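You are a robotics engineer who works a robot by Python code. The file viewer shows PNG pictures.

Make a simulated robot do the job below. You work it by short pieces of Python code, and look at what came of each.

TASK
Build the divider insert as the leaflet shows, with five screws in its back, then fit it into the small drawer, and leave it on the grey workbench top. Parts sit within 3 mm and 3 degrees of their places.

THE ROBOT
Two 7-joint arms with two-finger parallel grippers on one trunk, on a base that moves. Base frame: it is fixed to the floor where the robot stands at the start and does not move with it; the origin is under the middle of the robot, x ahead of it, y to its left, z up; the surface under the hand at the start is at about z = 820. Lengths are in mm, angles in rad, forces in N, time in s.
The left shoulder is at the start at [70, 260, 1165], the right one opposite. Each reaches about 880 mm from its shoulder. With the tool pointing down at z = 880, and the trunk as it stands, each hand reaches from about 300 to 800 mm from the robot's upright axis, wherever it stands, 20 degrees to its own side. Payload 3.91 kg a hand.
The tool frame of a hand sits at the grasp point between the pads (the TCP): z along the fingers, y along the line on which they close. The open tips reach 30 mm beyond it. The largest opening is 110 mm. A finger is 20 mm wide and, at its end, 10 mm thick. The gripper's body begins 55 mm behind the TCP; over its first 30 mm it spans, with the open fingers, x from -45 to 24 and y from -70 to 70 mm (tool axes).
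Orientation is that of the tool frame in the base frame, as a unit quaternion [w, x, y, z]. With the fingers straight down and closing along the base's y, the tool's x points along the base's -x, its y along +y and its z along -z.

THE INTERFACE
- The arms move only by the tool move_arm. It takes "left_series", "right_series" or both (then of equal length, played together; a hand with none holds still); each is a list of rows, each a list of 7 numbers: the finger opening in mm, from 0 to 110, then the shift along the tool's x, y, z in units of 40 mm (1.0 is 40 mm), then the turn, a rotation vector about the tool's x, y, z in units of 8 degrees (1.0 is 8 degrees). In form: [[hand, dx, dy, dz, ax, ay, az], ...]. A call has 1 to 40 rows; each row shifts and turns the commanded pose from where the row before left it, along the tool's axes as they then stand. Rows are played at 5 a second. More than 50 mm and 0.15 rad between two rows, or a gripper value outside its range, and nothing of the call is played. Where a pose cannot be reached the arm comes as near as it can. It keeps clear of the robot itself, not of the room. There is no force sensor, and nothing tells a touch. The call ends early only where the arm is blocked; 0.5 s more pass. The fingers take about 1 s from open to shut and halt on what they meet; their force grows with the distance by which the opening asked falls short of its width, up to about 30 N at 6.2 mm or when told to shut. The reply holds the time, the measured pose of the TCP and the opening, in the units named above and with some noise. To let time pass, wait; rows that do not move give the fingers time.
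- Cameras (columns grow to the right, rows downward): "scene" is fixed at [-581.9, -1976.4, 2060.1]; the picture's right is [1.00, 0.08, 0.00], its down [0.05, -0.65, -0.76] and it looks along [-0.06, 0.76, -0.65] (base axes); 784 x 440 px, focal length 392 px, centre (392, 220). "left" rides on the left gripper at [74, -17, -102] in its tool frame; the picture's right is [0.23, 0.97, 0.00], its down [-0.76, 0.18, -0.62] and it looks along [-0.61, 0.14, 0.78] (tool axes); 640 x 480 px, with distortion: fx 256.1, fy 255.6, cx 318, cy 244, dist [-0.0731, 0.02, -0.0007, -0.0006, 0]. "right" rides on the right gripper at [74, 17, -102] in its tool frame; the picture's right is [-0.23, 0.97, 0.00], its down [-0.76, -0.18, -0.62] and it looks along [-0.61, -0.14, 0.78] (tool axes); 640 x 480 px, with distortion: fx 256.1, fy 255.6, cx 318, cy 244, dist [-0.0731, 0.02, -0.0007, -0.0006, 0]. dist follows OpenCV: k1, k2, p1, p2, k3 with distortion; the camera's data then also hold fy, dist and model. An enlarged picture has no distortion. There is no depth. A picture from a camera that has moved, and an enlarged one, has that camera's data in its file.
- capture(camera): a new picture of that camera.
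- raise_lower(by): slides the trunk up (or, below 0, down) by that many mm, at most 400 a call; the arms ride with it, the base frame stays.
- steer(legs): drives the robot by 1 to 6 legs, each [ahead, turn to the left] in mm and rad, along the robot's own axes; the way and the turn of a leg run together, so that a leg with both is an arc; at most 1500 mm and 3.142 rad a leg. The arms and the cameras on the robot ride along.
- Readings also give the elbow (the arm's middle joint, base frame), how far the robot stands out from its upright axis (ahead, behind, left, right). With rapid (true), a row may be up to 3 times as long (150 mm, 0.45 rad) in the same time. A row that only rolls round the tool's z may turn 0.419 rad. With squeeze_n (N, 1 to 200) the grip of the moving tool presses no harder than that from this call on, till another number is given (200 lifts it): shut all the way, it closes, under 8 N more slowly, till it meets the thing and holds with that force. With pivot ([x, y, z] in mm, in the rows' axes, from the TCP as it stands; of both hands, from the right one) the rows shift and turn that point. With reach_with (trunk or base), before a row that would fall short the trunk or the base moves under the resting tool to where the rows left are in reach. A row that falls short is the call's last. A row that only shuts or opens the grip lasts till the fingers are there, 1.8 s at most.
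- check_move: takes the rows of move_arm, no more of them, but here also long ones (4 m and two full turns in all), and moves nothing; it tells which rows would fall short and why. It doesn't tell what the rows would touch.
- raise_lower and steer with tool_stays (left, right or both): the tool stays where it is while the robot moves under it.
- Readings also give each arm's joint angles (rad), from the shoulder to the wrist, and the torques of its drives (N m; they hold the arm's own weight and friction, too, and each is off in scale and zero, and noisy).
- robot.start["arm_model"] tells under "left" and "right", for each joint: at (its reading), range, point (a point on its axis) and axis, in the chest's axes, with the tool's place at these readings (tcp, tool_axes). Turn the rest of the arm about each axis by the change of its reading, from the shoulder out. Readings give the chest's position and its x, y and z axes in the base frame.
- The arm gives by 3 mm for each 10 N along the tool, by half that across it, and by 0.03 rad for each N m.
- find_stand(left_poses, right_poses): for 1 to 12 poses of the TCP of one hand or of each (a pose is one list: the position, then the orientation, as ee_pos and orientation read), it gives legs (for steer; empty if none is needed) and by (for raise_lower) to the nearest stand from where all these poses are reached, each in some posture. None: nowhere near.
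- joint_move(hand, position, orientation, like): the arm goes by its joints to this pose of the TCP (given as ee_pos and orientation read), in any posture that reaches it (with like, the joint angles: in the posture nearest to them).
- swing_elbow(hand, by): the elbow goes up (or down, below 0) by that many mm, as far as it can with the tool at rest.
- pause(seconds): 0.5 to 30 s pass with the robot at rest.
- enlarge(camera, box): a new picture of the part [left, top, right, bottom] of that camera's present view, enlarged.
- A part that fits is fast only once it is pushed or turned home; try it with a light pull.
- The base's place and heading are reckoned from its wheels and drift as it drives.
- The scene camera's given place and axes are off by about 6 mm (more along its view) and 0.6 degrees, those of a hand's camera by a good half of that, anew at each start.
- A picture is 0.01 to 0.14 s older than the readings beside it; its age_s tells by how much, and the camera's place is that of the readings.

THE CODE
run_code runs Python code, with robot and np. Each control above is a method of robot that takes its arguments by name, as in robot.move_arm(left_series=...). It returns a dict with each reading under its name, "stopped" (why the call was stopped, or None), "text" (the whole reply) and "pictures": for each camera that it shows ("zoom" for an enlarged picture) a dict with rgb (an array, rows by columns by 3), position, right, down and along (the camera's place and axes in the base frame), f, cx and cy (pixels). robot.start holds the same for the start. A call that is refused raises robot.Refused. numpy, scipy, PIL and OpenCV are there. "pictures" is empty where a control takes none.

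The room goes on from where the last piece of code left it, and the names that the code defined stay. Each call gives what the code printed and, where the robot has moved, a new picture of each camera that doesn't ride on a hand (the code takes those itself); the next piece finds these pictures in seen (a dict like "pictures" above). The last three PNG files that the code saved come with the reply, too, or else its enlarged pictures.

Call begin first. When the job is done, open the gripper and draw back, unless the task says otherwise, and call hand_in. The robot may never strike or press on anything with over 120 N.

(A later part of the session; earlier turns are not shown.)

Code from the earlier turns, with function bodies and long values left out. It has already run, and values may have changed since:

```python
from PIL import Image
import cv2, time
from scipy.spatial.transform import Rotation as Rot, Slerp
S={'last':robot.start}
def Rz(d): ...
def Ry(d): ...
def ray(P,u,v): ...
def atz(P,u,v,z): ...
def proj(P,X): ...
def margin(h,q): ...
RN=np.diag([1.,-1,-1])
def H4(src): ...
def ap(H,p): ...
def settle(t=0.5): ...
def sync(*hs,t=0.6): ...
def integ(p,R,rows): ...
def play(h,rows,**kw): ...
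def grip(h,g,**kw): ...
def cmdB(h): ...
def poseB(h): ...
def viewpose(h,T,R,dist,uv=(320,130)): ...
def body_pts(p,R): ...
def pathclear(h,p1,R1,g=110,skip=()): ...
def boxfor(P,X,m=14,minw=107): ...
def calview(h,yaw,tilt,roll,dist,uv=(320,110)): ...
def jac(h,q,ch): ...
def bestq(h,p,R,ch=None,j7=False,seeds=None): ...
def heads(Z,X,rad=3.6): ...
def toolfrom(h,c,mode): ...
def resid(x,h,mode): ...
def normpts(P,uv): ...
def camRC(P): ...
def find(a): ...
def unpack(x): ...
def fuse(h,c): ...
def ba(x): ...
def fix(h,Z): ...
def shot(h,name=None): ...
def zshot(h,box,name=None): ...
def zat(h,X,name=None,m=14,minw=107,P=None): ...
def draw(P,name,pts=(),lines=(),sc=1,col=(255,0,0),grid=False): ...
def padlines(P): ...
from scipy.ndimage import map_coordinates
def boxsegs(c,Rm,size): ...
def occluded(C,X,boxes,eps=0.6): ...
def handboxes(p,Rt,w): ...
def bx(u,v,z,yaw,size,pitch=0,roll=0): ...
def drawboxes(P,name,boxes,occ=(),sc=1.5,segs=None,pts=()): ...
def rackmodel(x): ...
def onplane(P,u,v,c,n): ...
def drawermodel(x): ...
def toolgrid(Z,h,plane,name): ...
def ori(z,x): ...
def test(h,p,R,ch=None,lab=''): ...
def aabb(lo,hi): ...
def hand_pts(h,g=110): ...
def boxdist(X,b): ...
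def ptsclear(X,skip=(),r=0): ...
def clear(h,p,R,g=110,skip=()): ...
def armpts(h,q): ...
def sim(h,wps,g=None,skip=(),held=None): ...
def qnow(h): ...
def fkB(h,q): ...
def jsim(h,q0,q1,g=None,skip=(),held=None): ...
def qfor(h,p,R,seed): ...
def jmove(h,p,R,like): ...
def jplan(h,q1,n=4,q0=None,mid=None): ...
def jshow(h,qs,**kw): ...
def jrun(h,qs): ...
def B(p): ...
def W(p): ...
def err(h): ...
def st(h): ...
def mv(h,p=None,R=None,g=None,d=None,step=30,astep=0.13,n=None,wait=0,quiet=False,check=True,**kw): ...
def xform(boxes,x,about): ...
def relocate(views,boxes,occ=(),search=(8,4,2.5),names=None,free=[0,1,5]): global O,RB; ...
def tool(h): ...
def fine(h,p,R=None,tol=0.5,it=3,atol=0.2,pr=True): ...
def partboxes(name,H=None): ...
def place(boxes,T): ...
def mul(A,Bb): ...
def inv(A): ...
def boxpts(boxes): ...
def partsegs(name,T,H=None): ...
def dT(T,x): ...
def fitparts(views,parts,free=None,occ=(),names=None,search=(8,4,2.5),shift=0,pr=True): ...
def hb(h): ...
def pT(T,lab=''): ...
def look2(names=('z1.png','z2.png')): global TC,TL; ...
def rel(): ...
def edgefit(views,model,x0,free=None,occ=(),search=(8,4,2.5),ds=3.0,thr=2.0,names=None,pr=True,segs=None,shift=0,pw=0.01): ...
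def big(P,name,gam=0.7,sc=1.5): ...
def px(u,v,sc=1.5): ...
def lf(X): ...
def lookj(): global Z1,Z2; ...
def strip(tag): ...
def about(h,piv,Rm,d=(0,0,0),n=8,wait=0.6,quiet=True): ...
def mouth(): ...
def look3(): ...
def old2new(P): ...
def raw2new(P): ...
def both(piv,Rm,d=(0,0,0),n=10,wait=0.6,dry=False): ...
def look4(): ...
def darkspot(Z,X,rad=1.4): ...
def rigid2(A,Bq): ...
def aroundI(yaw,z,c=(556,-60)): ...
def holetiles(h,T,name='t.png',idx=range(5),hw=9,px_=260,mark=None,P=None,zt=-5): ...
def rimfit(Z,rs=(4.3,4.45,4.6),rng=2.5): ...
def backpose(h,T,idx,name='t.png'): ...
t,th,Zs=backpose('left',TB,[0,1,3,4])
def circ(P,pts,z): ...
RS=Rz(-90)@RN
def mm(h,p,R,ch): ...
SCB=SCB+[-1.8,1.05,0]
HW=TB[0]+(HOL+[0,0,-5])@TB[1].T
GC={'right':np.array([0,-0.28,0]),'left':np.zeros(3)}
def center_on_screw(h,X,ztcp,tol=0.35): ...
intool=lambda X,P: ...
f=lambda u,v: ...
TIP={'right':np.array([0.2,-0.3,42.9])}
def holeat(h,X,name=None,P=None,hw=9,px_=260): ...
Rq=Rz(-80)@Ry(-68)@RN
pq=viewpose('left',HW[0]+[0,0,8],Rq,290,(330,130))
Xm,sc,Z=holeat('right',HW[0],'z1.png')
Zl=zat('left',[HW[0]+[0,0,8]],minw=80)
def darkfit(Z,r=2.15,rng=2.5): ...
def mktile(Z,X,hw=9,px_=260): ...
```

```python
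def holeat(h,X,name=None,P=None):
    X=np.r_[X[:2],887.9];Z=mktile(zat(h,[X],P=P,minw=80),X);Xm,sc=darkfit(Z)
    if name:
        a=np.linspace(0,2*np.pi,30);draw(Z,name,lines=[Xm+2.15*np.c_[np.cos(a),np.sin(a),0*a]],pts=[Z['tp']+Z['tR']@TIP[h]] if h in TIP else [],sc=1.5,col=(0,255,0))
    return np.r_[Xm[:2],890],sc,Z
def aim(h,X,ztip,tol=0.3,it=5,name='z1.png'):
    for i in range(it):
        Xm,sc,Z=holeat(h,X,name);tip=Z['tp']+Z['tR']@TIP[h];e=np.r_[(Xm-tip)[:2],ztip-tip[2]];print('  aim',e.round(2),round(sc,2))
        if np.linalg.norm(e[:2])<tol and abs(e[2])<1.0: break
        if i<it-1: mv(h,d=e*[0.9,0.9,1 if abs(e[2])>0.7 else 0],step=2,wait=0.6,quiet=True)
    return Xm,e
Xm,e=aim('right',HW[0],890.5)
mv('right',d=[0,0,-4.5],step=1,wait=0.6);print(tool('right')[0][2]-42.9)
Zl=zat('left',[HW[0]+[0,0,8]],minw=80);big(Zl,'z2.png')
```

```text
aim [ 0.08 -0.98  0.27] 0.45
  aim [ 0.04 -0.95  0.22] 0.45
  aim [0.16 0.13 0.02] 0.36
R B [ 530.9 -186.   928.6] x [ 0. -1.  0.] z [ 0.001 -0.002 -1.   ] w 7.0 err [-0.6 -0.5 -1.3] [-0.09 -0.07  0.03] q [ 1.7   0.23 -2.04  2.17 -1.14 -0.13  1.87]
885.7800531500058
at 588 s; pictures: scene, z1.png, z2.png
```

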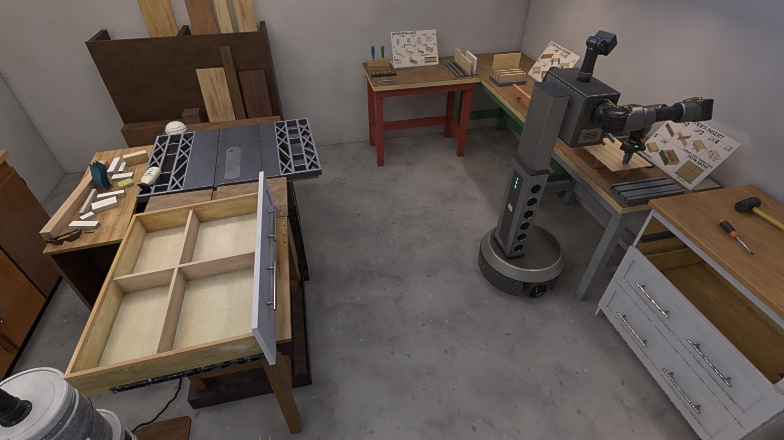

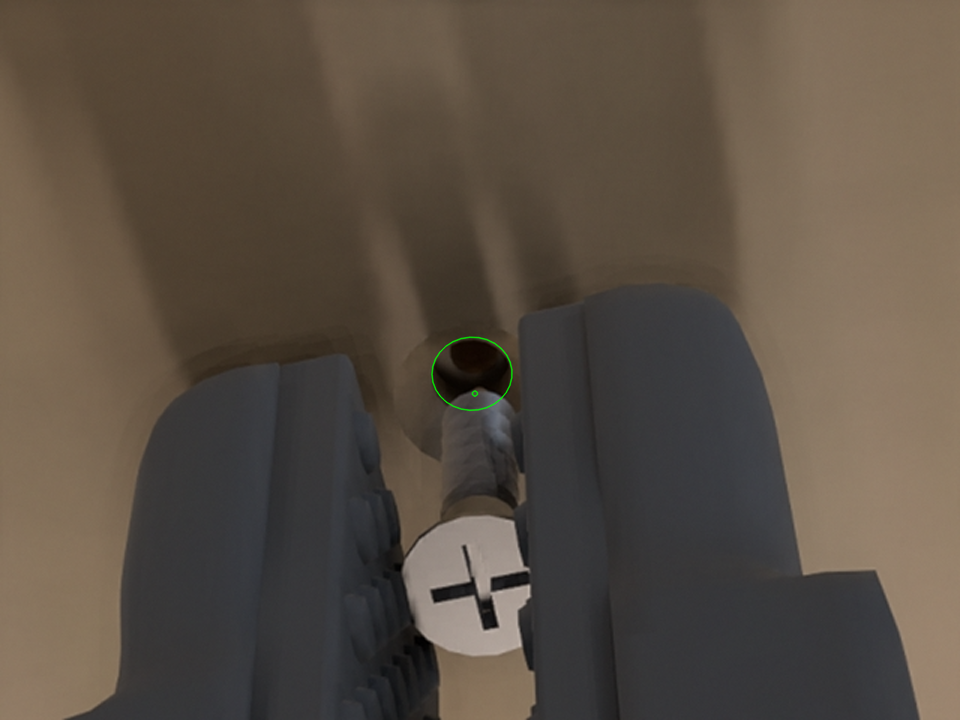

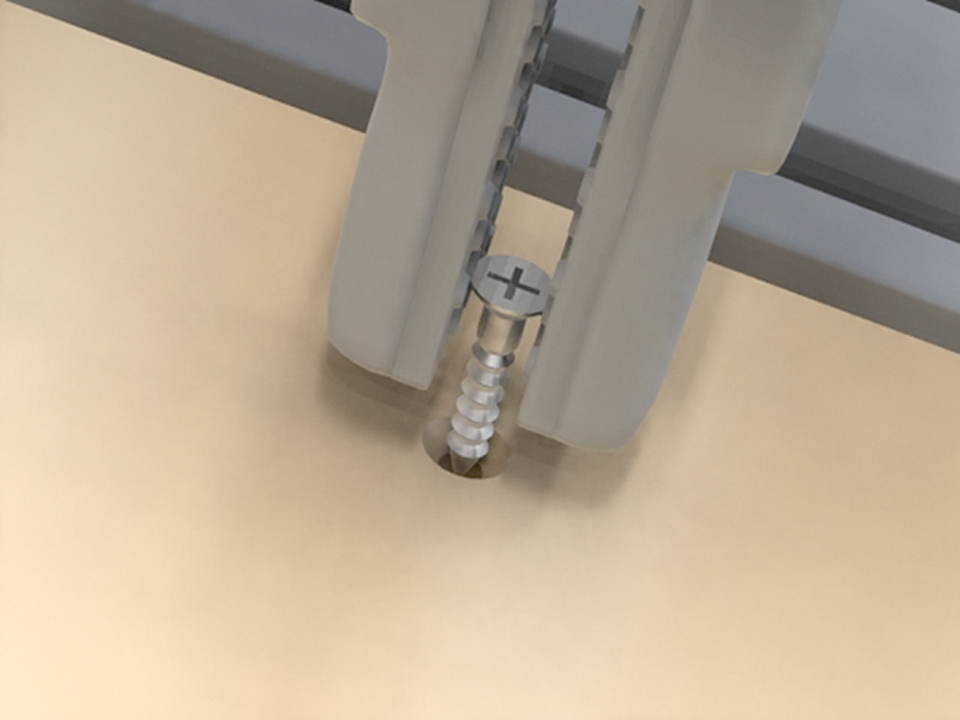

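```python
bL=boxfor(shot('left'),[HW[0]+[0,0,8]],14,80)
def tileL(h='left',box=None):
    a=zshot(h,box or bL);return cv2.resize((255*(a['rgb']/np.percentile(a['rgb'],99.5)).clip(0,1)**0.7).astype(np.uint8)[120:380,220:420],None,fx=1.6,fy=1.6,interpolation=cv2.INTER_CUBIC)
ims=[tileL()]
for i in range(3):
    mv('right',d=[0,0,-1.7],n=3,wait=0.6,quiet=True);p=tool('right')[0];print(p-[0,0,42.9],p-cmdB('right')[0]);ims.append(tileL())
Image.fromarray(np.hstack(ims)).save('t.png')
```

```text
[ 530.019 -185.731  884.011] [-1.555 -0.209 -1.289]
[ 531.202 -185.819  882.23 ] [-0.372 -0.296 -1.37 ]
[ 530.86  -185.64   881.778] [-0.714 -0.118 -0.122]
at 593 s; pictures: scene, t.png
```

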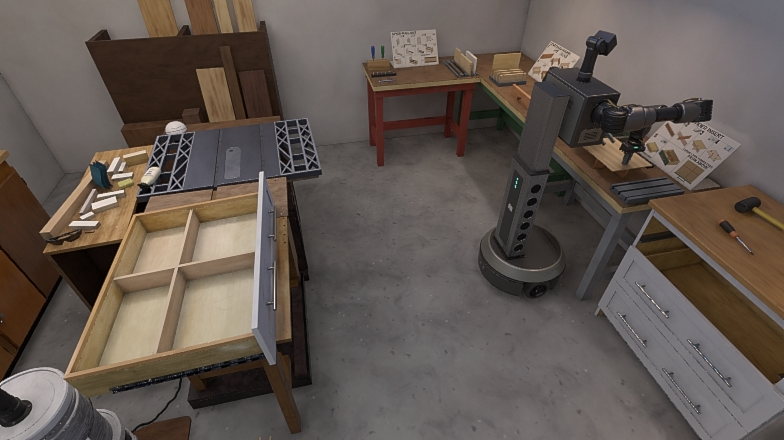

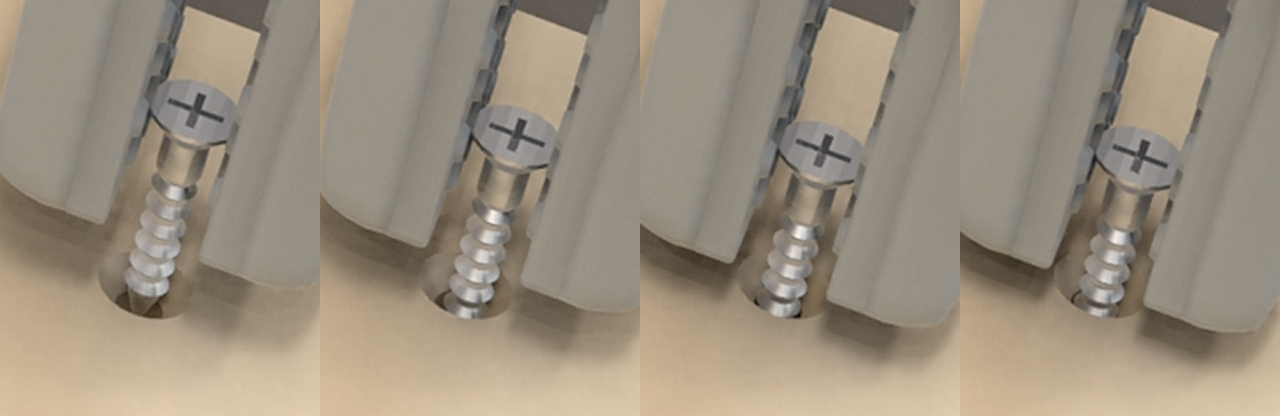

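```python
play('right',[[g,0,0,0,0,0,0] for g in (5,7,9,12,16,20,22,22)]);settle();ims=[tileL()]
mv('right',d=[0,0,22],step=4,wait=1);ims.append(tileL())
Image.fromarray(np.hstack(ims)).save('t.png');Z=zat('right',[HW[0]+[0,0,8]],minw=80);big(Z,'z1.png')
```

```text
R B [ 531.6 -184.9  946.2] x [-0. -1.  0.] z [ 0.001 -0.002 -1.   ] w 21.8 err [-0.   0.6 -0.6] [-0.09 -0.07 -0.13] q [ 1.76  0.24 -2.02  2.2  -1.13 -0.08  1.9 ]
at 599 s; pictures: scene, t.png, z1.png
```

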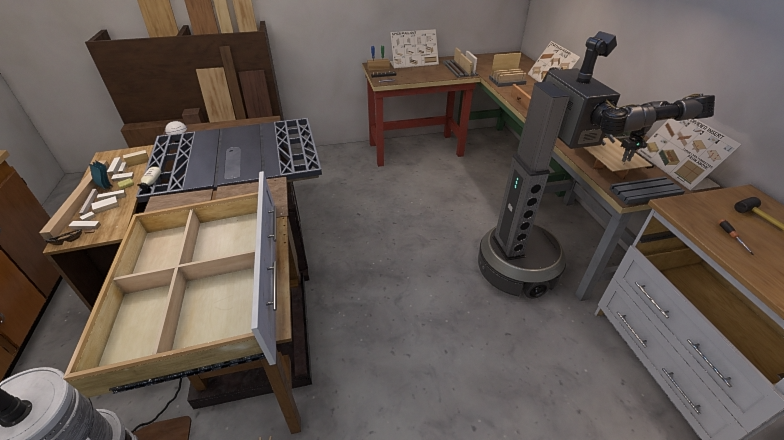

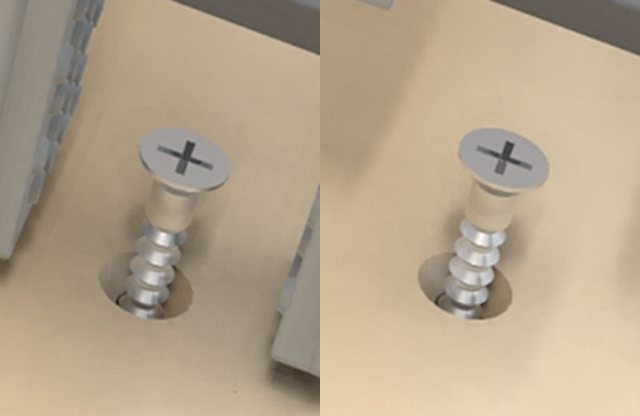

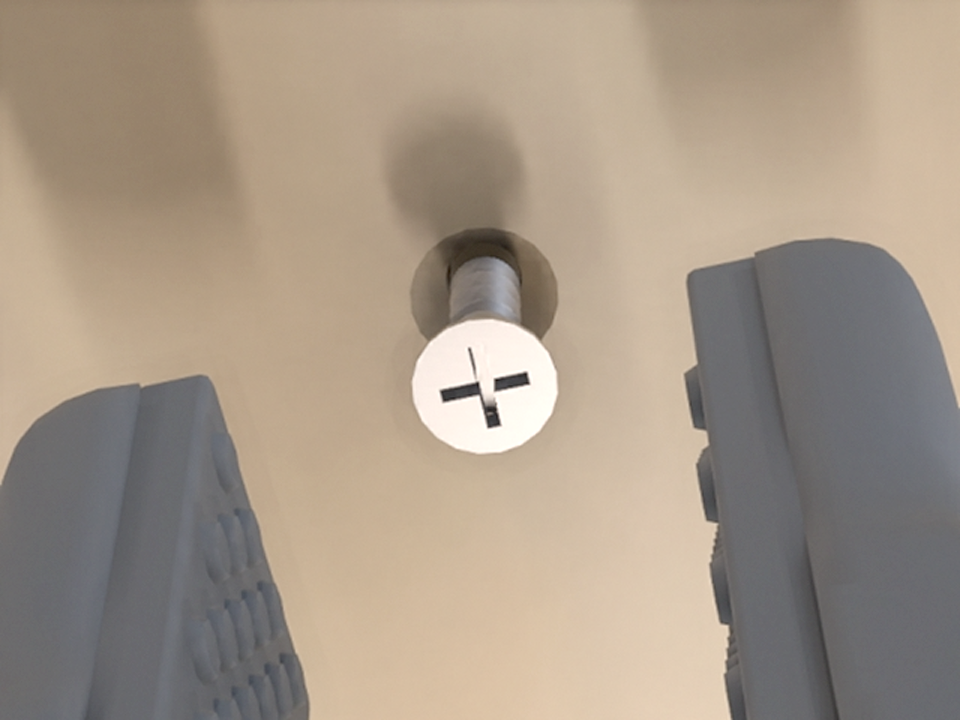

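```python
ORI={'right':RS,'left':Rz(90)@RN}
def pickscrew(h,k):
    Rr=ORI[h];p=cmdB(h)[0]
    if p[2]<975: mv(h,[p[0],p[1],975],step=15,quiet=True)
    sim(h,[(np.r_[SCB[k][:2],960],Rr),(SCB[k]+[0,0,23],Rr)],g=22,skip=('strip',))
    mv(h,np.r_[SCB[k][:2],960],Rr,g=22,step=25,quiet=True)
    mv(h,SCB[k]+[0,0,42],Rr,step=12,wait=0.7,quiet=True)
    Z=center_on_screw(h,SCB[k],872.3);uv=heads(Z,[SCB[k]])[0];hd=intool(atz(Z,*uv,848.8),Z)
    grip(h,0,squeeze_n=12);settle();print('width',S['last'][h+'_width'],'head in hand',hd.round(2))
    mv(h,d=[0,0,14],step=1.5,quiet=True);mv(h,d=[0,0,16],step=4,quiet=True);mv(h,d=[0,0,70],step=15,wait=0.5,quiet=True)
    TIP[h]=np.array([hd[0],GC[h][1],hd[2]+20])
    P=shot(h);Z=zat(h,[P['tp']+P['tR']@[0,0,33]],P=P,minw=80);X=Z['tp']+Z['tR']@TIP[h];hd=X-Z['tR'][:,2]*20
    a=np.linspace(0,2*np.pi,30);c_=np.c_[np.cos(a),np.sin(a),0*a]@Z['tR'].T
    draw(Z,'z1.png',pts=[X,hd],lines=[hd+3.9*c_,X-Z['tR'][:,2]*3.6+2*c_],sc=1.5,col=(0,255,0))
mv('left',[560,150,1060],Rz(-70)@Ry(-60)@RN,step=25,quiet=True)
pickscrew('right',3)
```

```text
[ 754. -100.  960.] hand (43.7, 'back') arm (131.9, 'leaflet') load  other 227 q [ 1.72 -0.11 -2.15  1.04 -1.11  0.42  1.21] e 0
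[ 754. -100.  872.] hand (21.8, 'table') arm (94.7, 'leaflet') load  other 231 q [ 1.55 -0.16 -2.24  0.89 -1.01  0.38  1.17] e 0
every row is in reach
  off [  0.91   0.06 -17.7 ]
  off [-0.84 -0.54 -0.32]
  off [ 0.2   0.38 -0.7 ]
width 6.8 head in hand [-0.38 -0.48 24.2 ]
at 616 s; pictures: scene, z1.png
```

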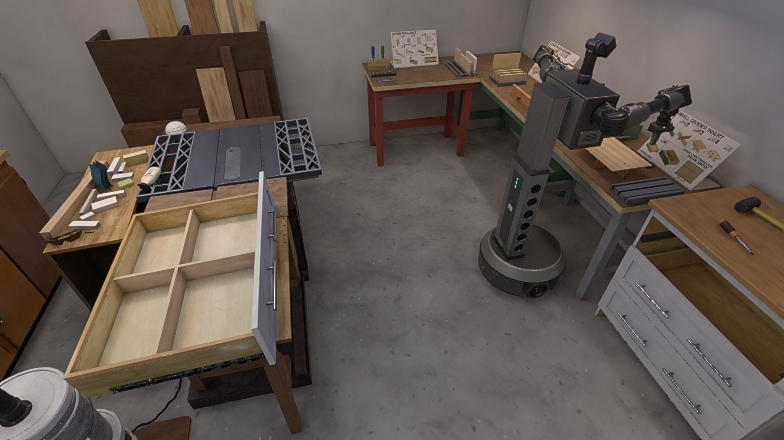

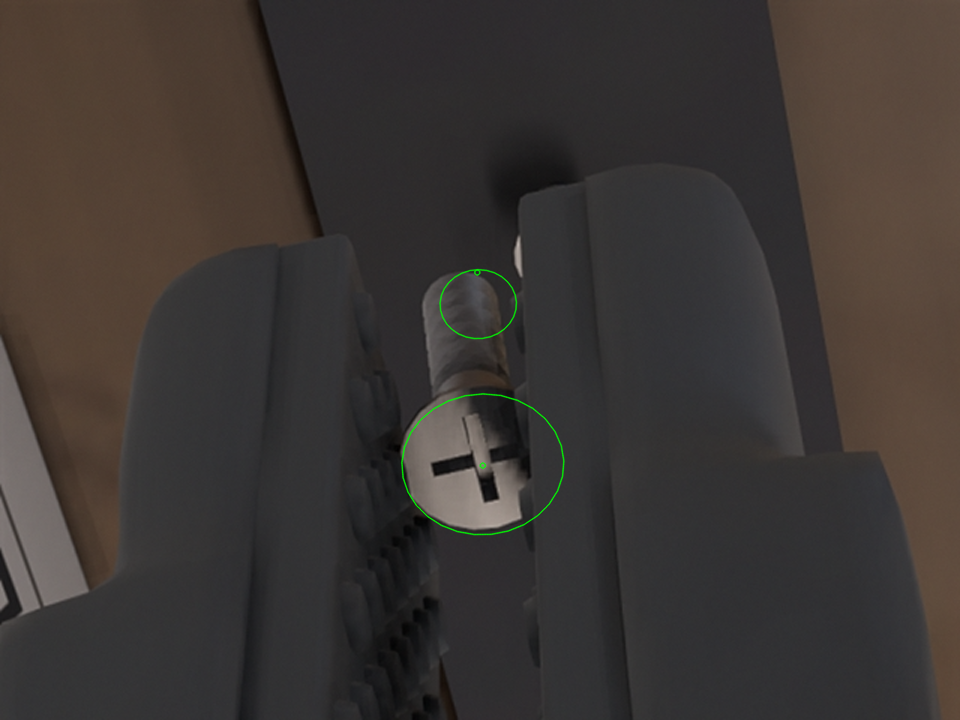

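```python
AX={}
def setaxis(h,head_px,ridge_px):
    P=shot(h);Z=zat(h,[P['tp']+P['tR']@[0,0,33]],P=P,minw=80);zh=TIP[h][2]-20
    def at(uv,z):
        o,d=ray(Z,*px(*uv));o=intool(o,Z);d=d@Z['tR'];return o+d*(z-o[2])/d[2]
    a=at(head_px,zh);b=at(ridge_px,zh+16.4);ax=(b-a)/np.linalg.norm(b-a);AX[h]=ax;TIP[h]=a+20*ax;print(a.round(2),TIP[h].round(2),np.degrees(ax[:2]).round(1))
def upright(h):
    Rr=ORI[h];return Rot.from_rotvec(np.cross(Rr@AX[h],[0,0,-1])).as_matrix()@Rr
def overhole(h,i):
    Rr=upright(h);t=lambda z:np.r_[HW[i][:2],z]-Rr@TIP[h]
    sim(h,[(t(940),Rr),(t(882),Rr)],g=8)
    mv(h,t(940),Rr,step=20,quiet=True);mv(h,t(899),Rr,step=10,wait=0.7,quiet=True)
    Xm,e=aim(h,HW[i],891,it=5);HW[i]=Xm;return e
setaxis('right',(477,458),(460,308))
e=overhole('right',3)
Rq=Rz(-85)@Ry(-68)@RN;pq=viewpose('left',HW[3]+[0,0,8],Rq,290,(330,130));print(pq);sim('left',[(pq,Rq)])
```

```text
[ 0.05 -0.45 24.2 ] [-0.5  -1.41 44.17] [-1.6 -2.8]
[466. -89. 984.] hand (55.7, 'back') arm (158.6, 'leaflet') load  other 152 q [ 1.77 -0.05 -1.79  2.2  -1.26  0.08  2.23] e 0
[466. -89. 926.] hand (5.3, 'back') arm (170.9, 'back') load  other 156 q [ 1.65 -0.07 -1.9   2.13 -1.24 -0.06  2.17] e 0
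every row is in reach
  aim [ 1.24 -0.63 -6.7 ] 0.5
  aim [-0.13 -0.22  0.39] 0.39
[462.67   76.515 959.182]
[463.  77. 959.] hand (45.5, 'drawer') arm (104.3, 'drawer') load  other 95 q [ 1.32  1.08 -2.23  2.34  0.09  0.06 -2.34] e 0
every row is in reach
at 624 s; pictures: scene, z1.png
```

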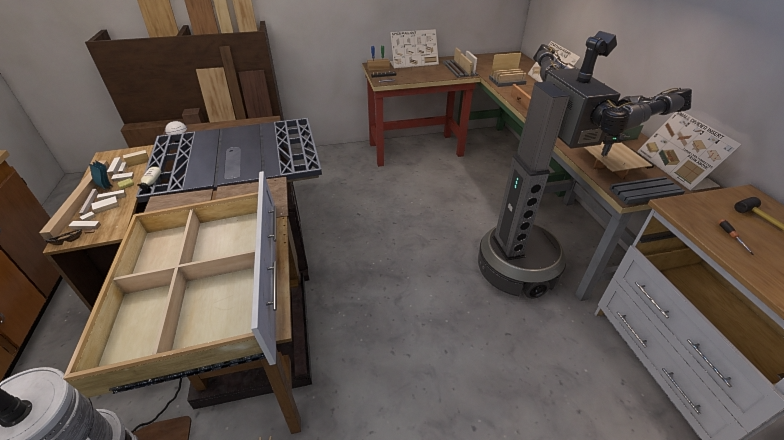

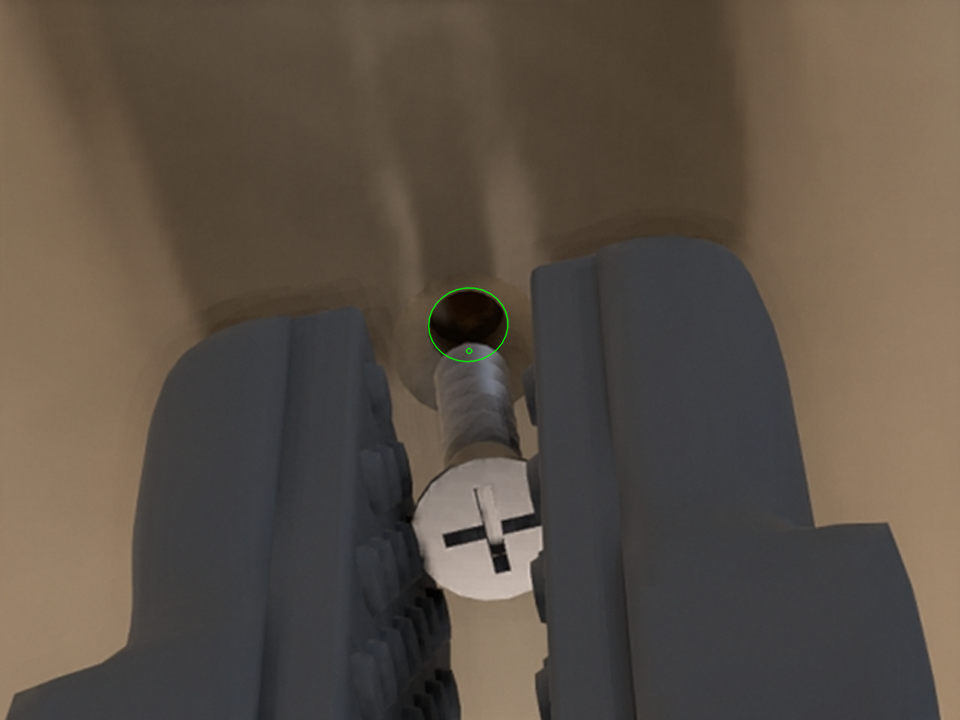

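```python
mv('left',pq,Rq,step=20,wait=0.5,quiet=True)
def seat(h,i,oh):
    global bL
    bL=boxfor(shot(oh),[HW[i]+[0,0,8]],14,80);ims=[tileL(oh)]
    p,R=tool(h);off=p[2]-cmdB(h)[0][2];z=(p+R@TIP[h])[2]
    for zt in (886,883,880.8):
        mv(h,d=[0,0,zt-z],step=0.8,wait=0.6,quiet=True);z=zt;p,R=tool(h);print('tip',(p+R@TIP[h]).round(1),'lag',round(p[2]-cmdB(h)[0][2]-off,1));ims.append(tileL(oh))
    Image.fromarray(np.hstack(ims)).save('t.png')
def letgo(h,i,oh):
    play(h,[[g,0,0,0,0,0,0] for g in (5,7,9,12,16,20,22,22)]);settle();ims=[tileL(oh)]
    mv(h,d=[0,0,24],step=4,wait=0.6,quiet=True);ims.append(tileL(oh));Image.fromarray(np.hstack(ims)).save('t2.png')
seat('right',3,'left')
```

```text
tip [465.6 -90.5 885.4] lag -0.6
tip [465.1 -91.7 883.4] lag 0.4
tip [465.3 -91.3 881.8] lag 1.0
at 632 s; pictures: scene, t.png
```

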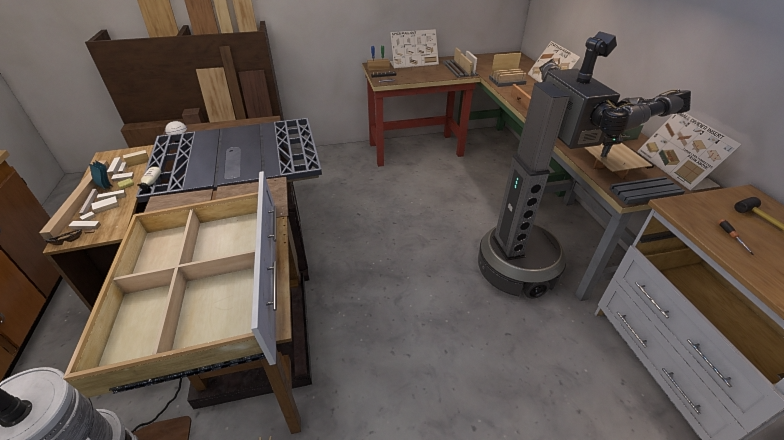

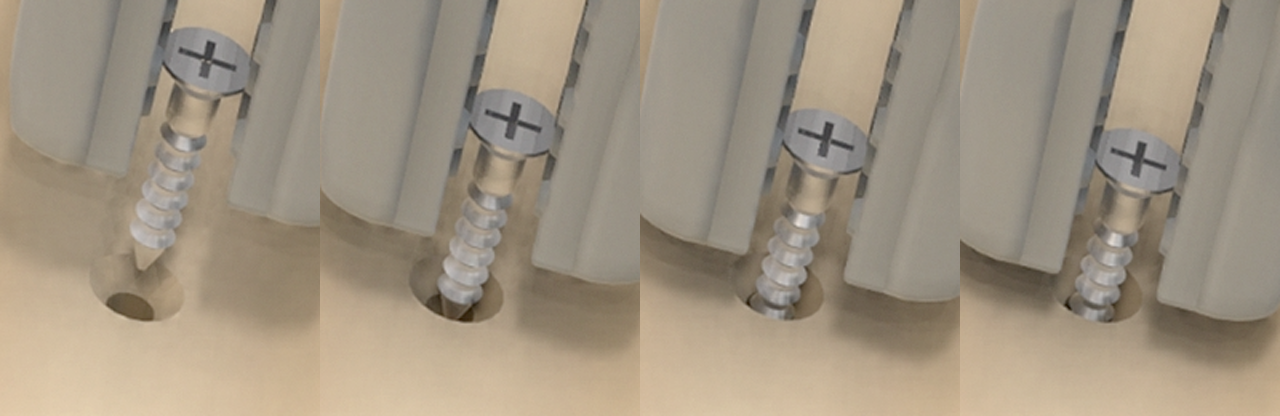

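```python
letgo('right',3,'left')
mv('left',[540,170,1060],Rz(-70)@Ry(-60)@RN,step=25,quiet=True)
pickscrew('right',2)
```

```text
[754. -60. 960.] hand (42.8, 'back') arm (131.9, 'leaflet') load  other 165 q [ 1.71 -0.24 -2.21  0.9  -1.1   0.51  1.22] e 0
[754. -60. 872.] hand (21.8, 'table') arm (94.7, 'leaflet') load  other 223 q [ 1.52 -0.3  -2.32  0.72 -1.    0.49  1.19] e 0
every row is in reach
  off [  1.63  -0.22 -19.57]
  off [ 0.3   1.5  -0.12]
  off [-0.51 -0.2  -0.19]
  off [ 0.11 -1.2   1.17]
width 6.5 head in hand [ 1.2  -0.4  22.33]
at 657 s; pictures: scene, t2.png, z1.png
```

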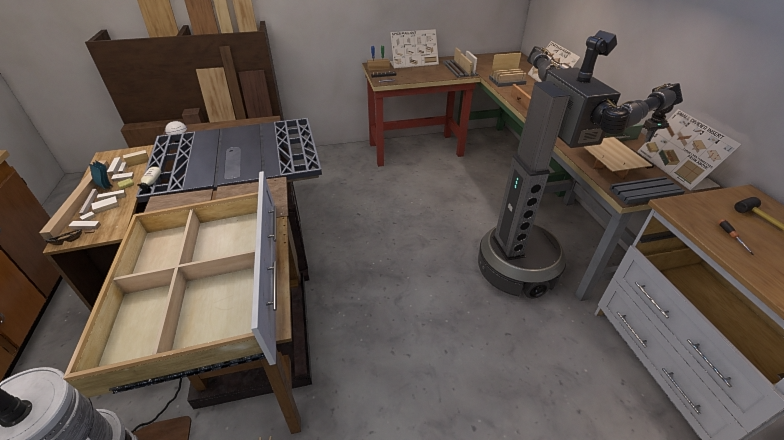

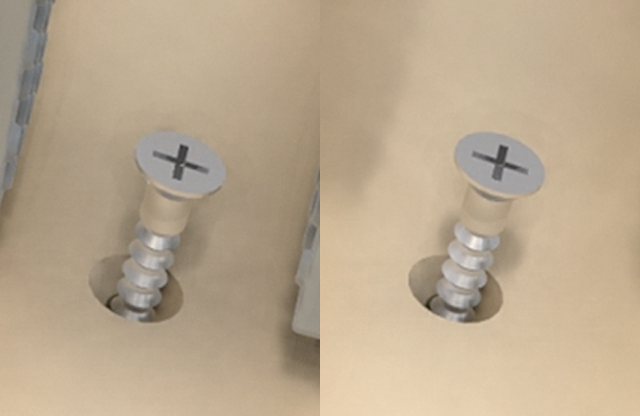

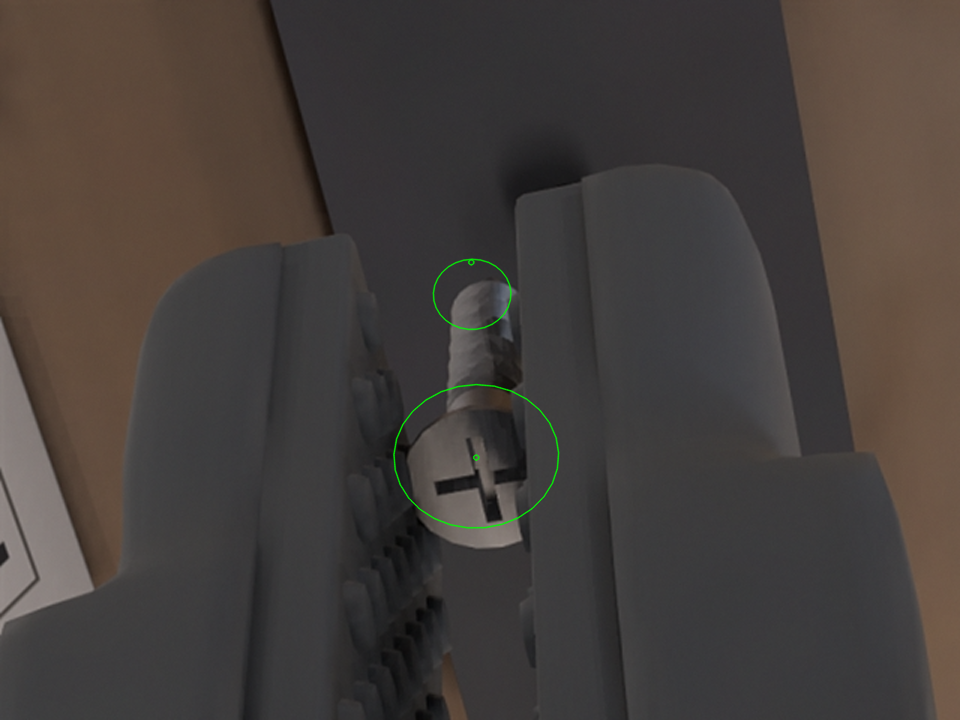

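```python
def center_on_screw(h,X,ztcp,tol=0.3):
    for i in range(7):
        Z=zat(h,[X],minw=107);uv=heads(Z,[X])[0];Xm=atz(Z,*uv,X[2]);g=Z['tp']+Z['tR']@(GC[h]+[0,0,23.5])
        e=np.r_[(Xm-g)[:2],ztcp-Z['tp'][2]];ey=abs(e@Z['tR'][:,1]);print('  off',e.round(2))
        if np.isnan(e).any(): raise RuntimeError('no head')
        if (ey<tol and np.linalg.norm(e[:2])<1.8 and abs(e[2])<1.0) or i==6: break
        mv(h,d=e*(1 if i==0 else 0.7),step=5,wait=0.6,quiet=True)
    return Z
TIP['right'][2]=43.4
setaxis('right',(483,480),(490,315))
e=overhole('right',4)
Rq=Rz(-78)@Ry(-62)@RN;pq=viewpose('left',HW[4]+[0,0,8],Rq,300,(330,130));print(pq);sim('left',[(pq,Rq)])
```

```text
[-0.73 -0.34 23.4 ] [-0.74  0.42 43.39] [-0.   2.2]
[644. -89. 983.] hand (57.7, 'back') arm (144.8, 'leaflet') load  other 204 q [ 1.76  0.03 -1.92  1.63 -1.22  0.13  1.6 ] e 0
[644. -89. 925.] hand (4.9, 'back') arm (170.2, 'back') load  other 203 q [ 1.66  0.01 -1.98  1.57 -1.16  0.05  1.57] e 0
every row is in reach
  aim [ 1.22  0.58 -8.49] 0.45
  aim [ 0.42 -0.63  0.62] 0.36
  aim [-0.47  0.65  0.28] 0.17
  aim [ 0.46  0.1  -0.37] 0.33
  aim [-0.14 -0.88  1.4 ] 0.28
[622.73   77.409 982.994]
[623.  77. 983.] hand (47.6, 'drawer') arm (109.9, 'drawer') load  other 91 q [ 1.44  0.94 -1.98  2.02 -0.13  0.15 -1.98] e 0
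every row is in reach
at 666 s; pictures: scene, z1.png
```

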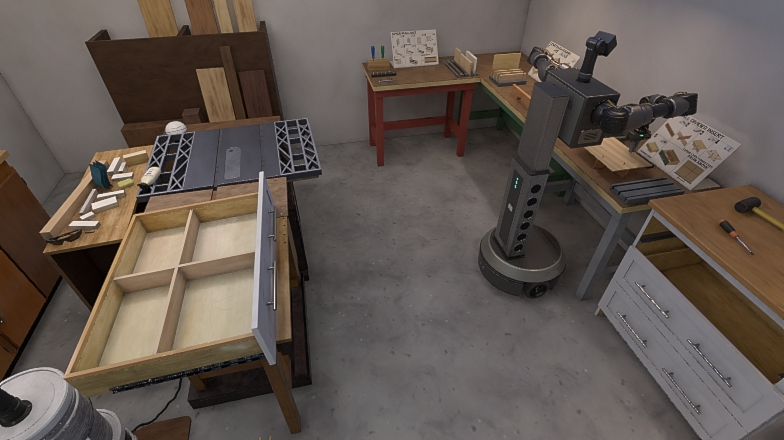

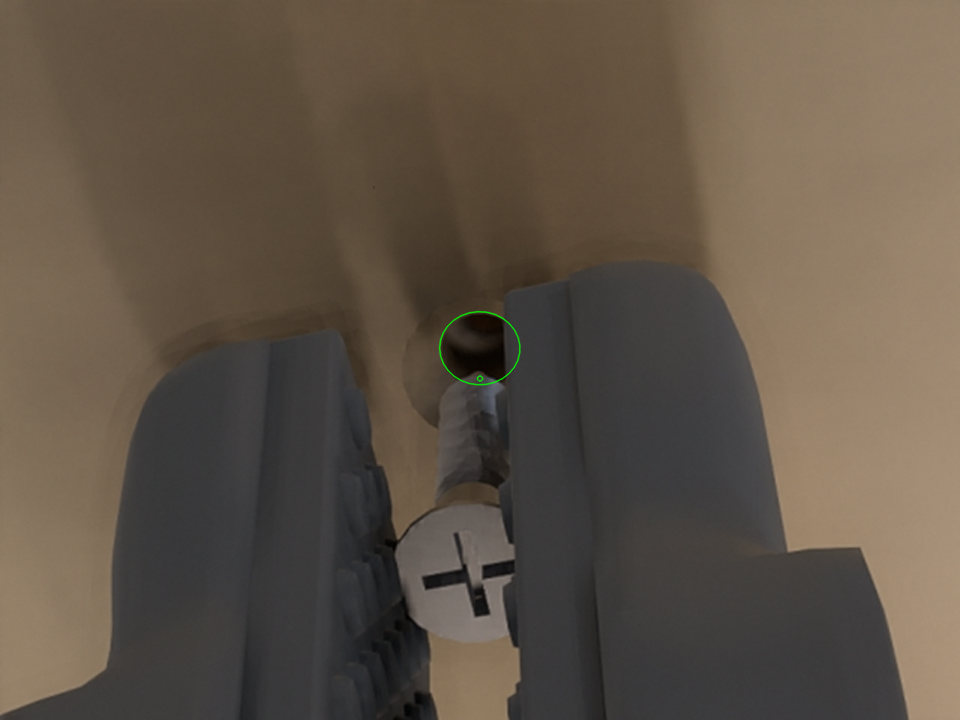

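```python
mv('left',pq,Rq,step=20,quiet=True)
mv('right',d=[0,-0.45,0],wait=0.6,quiet=True)
Xm,e=aim('right',HW[4],891,it=1)
seat('right',4,'left')
```

```text
aim [-0.15 -0.65  1.31] 0.24
tip [646.1 -89.7 887.9] lag 1.9
tip [646.5 -89.2 885. ] lag 2.0
tip [646.5 -89.1 884.6] lag 3.8
at 674 s; pictures: scene, z1.png, t.png
```

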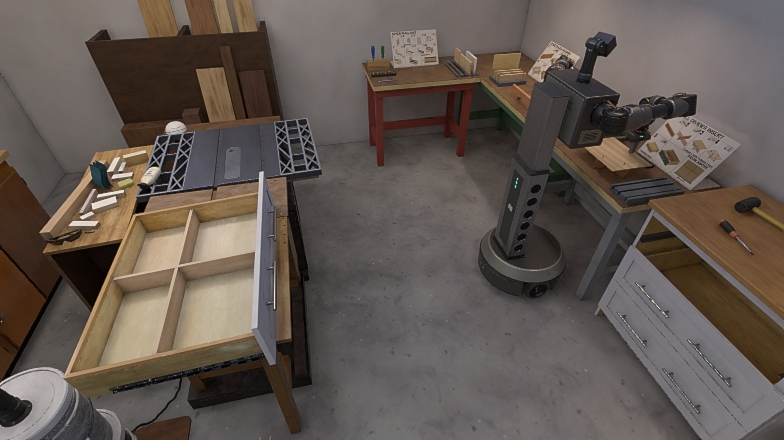

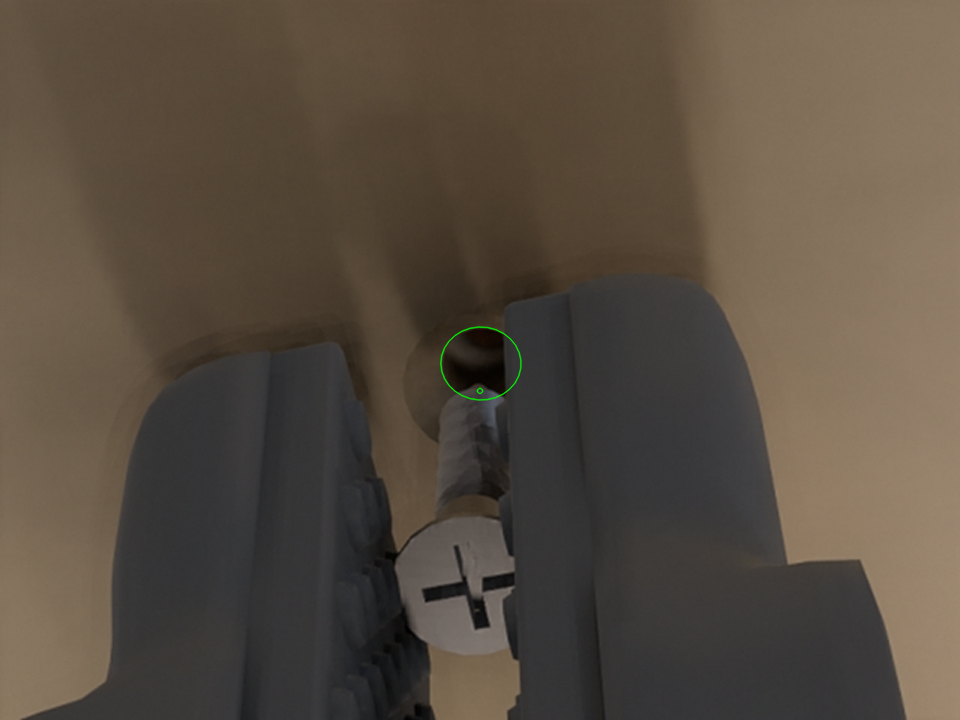

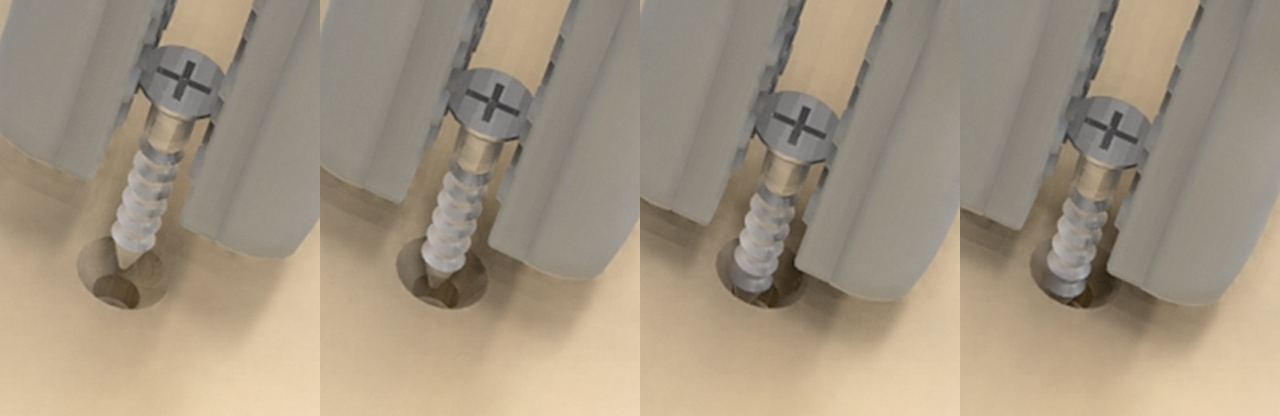

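```python
st('right'); st('left'); print(TIP,AX,HW)
```

```text
R B [645.9 -90.1 927.1] x [ 0. -1.  0.] z [ 0.04  -0.003 -0.999] w 6.5 err [ 0.1 -1.3  2.1] [-0.14 -0.1   0.03] q [ 1.67  0.01 -1.97  1.58 -1.18  0.05  1.57]
L B [622.2  78.2 981.8] x [ 0.1  -0.46  0.88] z [ 0.186 -0.864 -0.468] w 60.2 err [-0.6  0.8 -1.2] [-0.11 -0.05  0.13] q [ 1.46  0.95 -2.    2.02 -0.11  0.15 -1.98]
{'right': array([-0.744,  0.421, 43.386])} {'right': array([-0.   ,  0.038,  0.999])} [[ 532.189 -184.859  890.   ]
 [ 530.038  -24.089  890.   ]
 [ 529.325   70.909  890.   ]
 [ 465.803  -91.65   890.   ]
 [ 645.398  -89.449  890.   ]]
at 674 s; pictures: none, as the robot has not moved
```

```python
mv('right',d=[0,0,10],step=1.5,wait=0.7,quiet=True)
p,R=tool('right');print(p+R@TIP['right'])
Z=zat('right',[HW[4]+[0,0,3]],m=10,minw=60);X=Z['tp']+Z['tR']@TIP['right']
draw(Z,'z1.png',pts=[X,HW[4],np.r_[X[:2],888]],sc=1.5,col=(0,255,0))
Z=zat('left',[HW[4]+[0,0,5]],m=10,minw=60);big(Z,'z2.png')
```

```text
[646.274 -89.471 892.449]
at 676 s; pictures: scene, z1.png, z2.png
```

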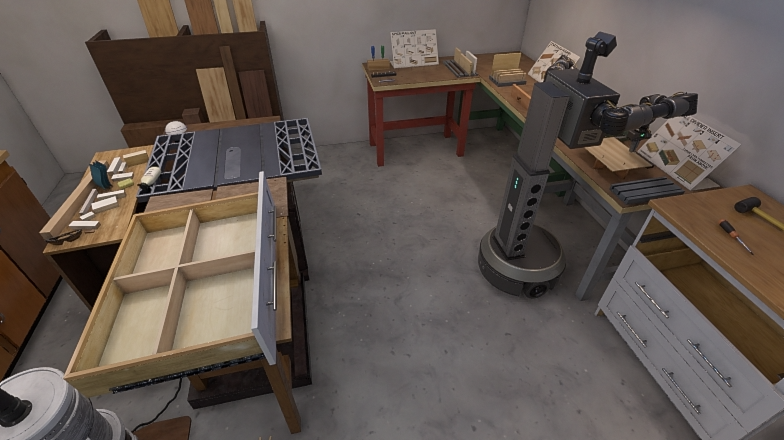

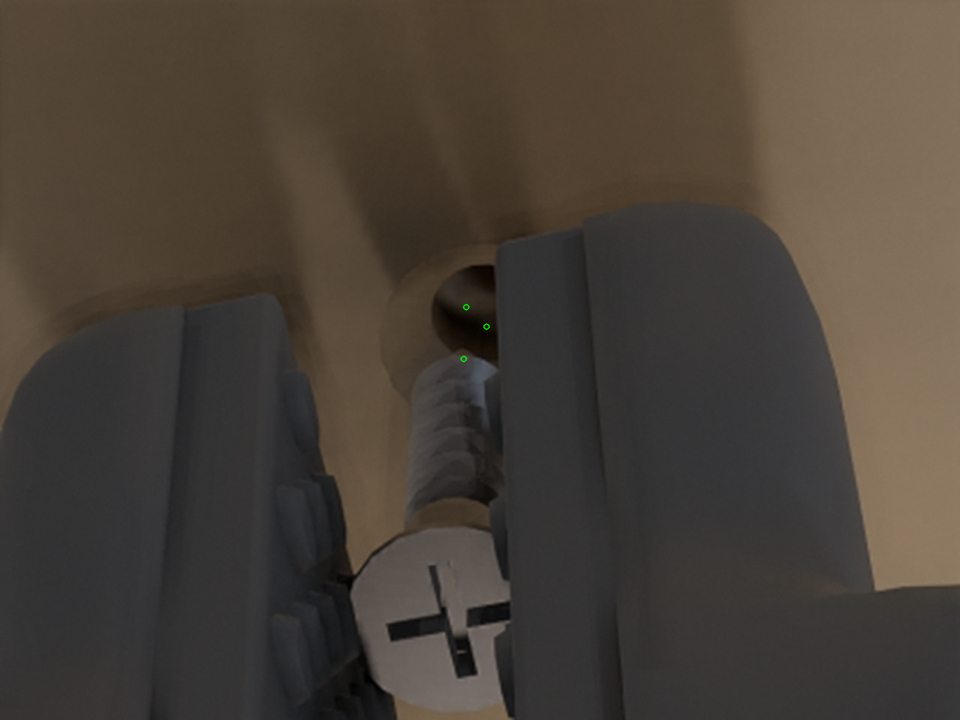

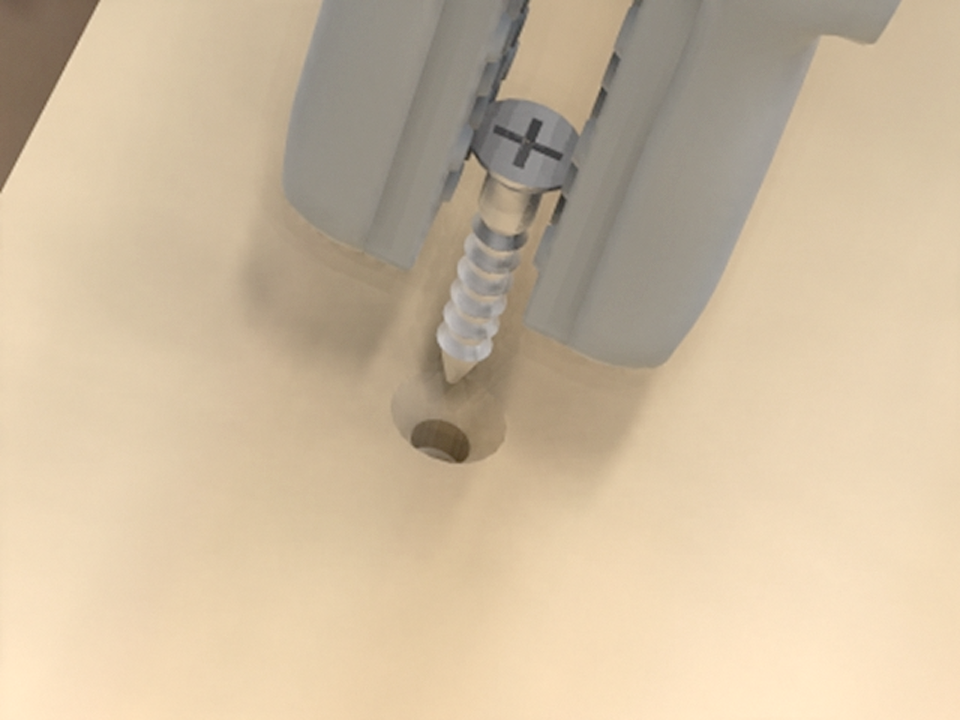

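```python
ZR=zat('right',[HW[4]+[0,0,3]],m=10,minw=60);ZL=zat('left',[HW[4]+[0,0,5]],m=10,minw=60)
big(ZR,'z1.png');big(ZL,'z2.png')
def tri2(A,a,Bb,b):
    o1,d1=ray(A,*px(*a));o2,d2=ray(Bb,*px(*b));t=np.linalg.lstsq(np.c_[d1,-d2],o2-o1,rcond=None)[0];p1=o1+d1*t[0];p2=o2+d2*t[1];return (p1+p2)/2,p1-p2
h_,g1=tri2(ZR,(478,308),ZL,(440,440));t_,g2=tri2(ZR,(461,348),ZL,(451,383));print(h_,g1,t_,g2,t_-h_)
```

```text
[645.941 -89.114 887.603] [-0.183  0.005 -0.021] [646.432 -89.728 892.039] [-0.22   0.006 -0.026] [ 0.492 -0.614  4.436]
at 676 s; pictures: z1.png, z2.png
```

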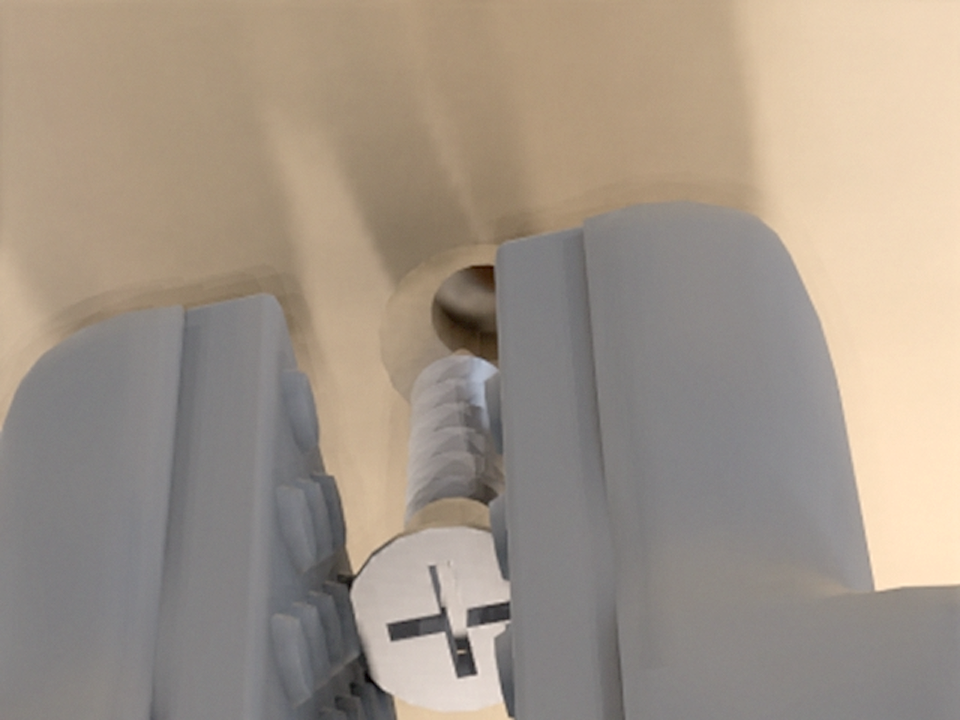

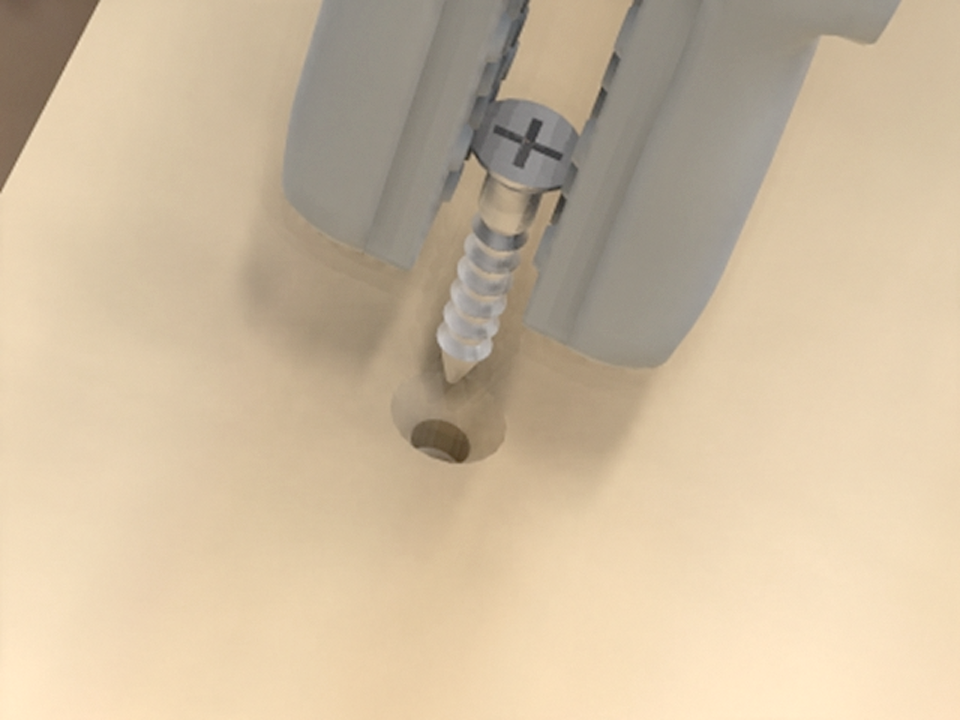

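```python
mv('right',d=[-0.6,0.6,-3],step=1.5,wait=0.7,quiet=True)
ZR=zat('right',[HW[4]+[0,0,3]],m=10,minw=60);ZL=zat('left',[HW[4]+[0,0,5]],m=10,minw=60)
X=ZR['tp']+ZR['tR']@TIP['right'];print(X)
big(ZR,'z1.png');big(ZL,'z2.png')
```

```text
[645.925 -87.878 888.731]
at 678 s; pictures: scene, z1.png, z2.png
```

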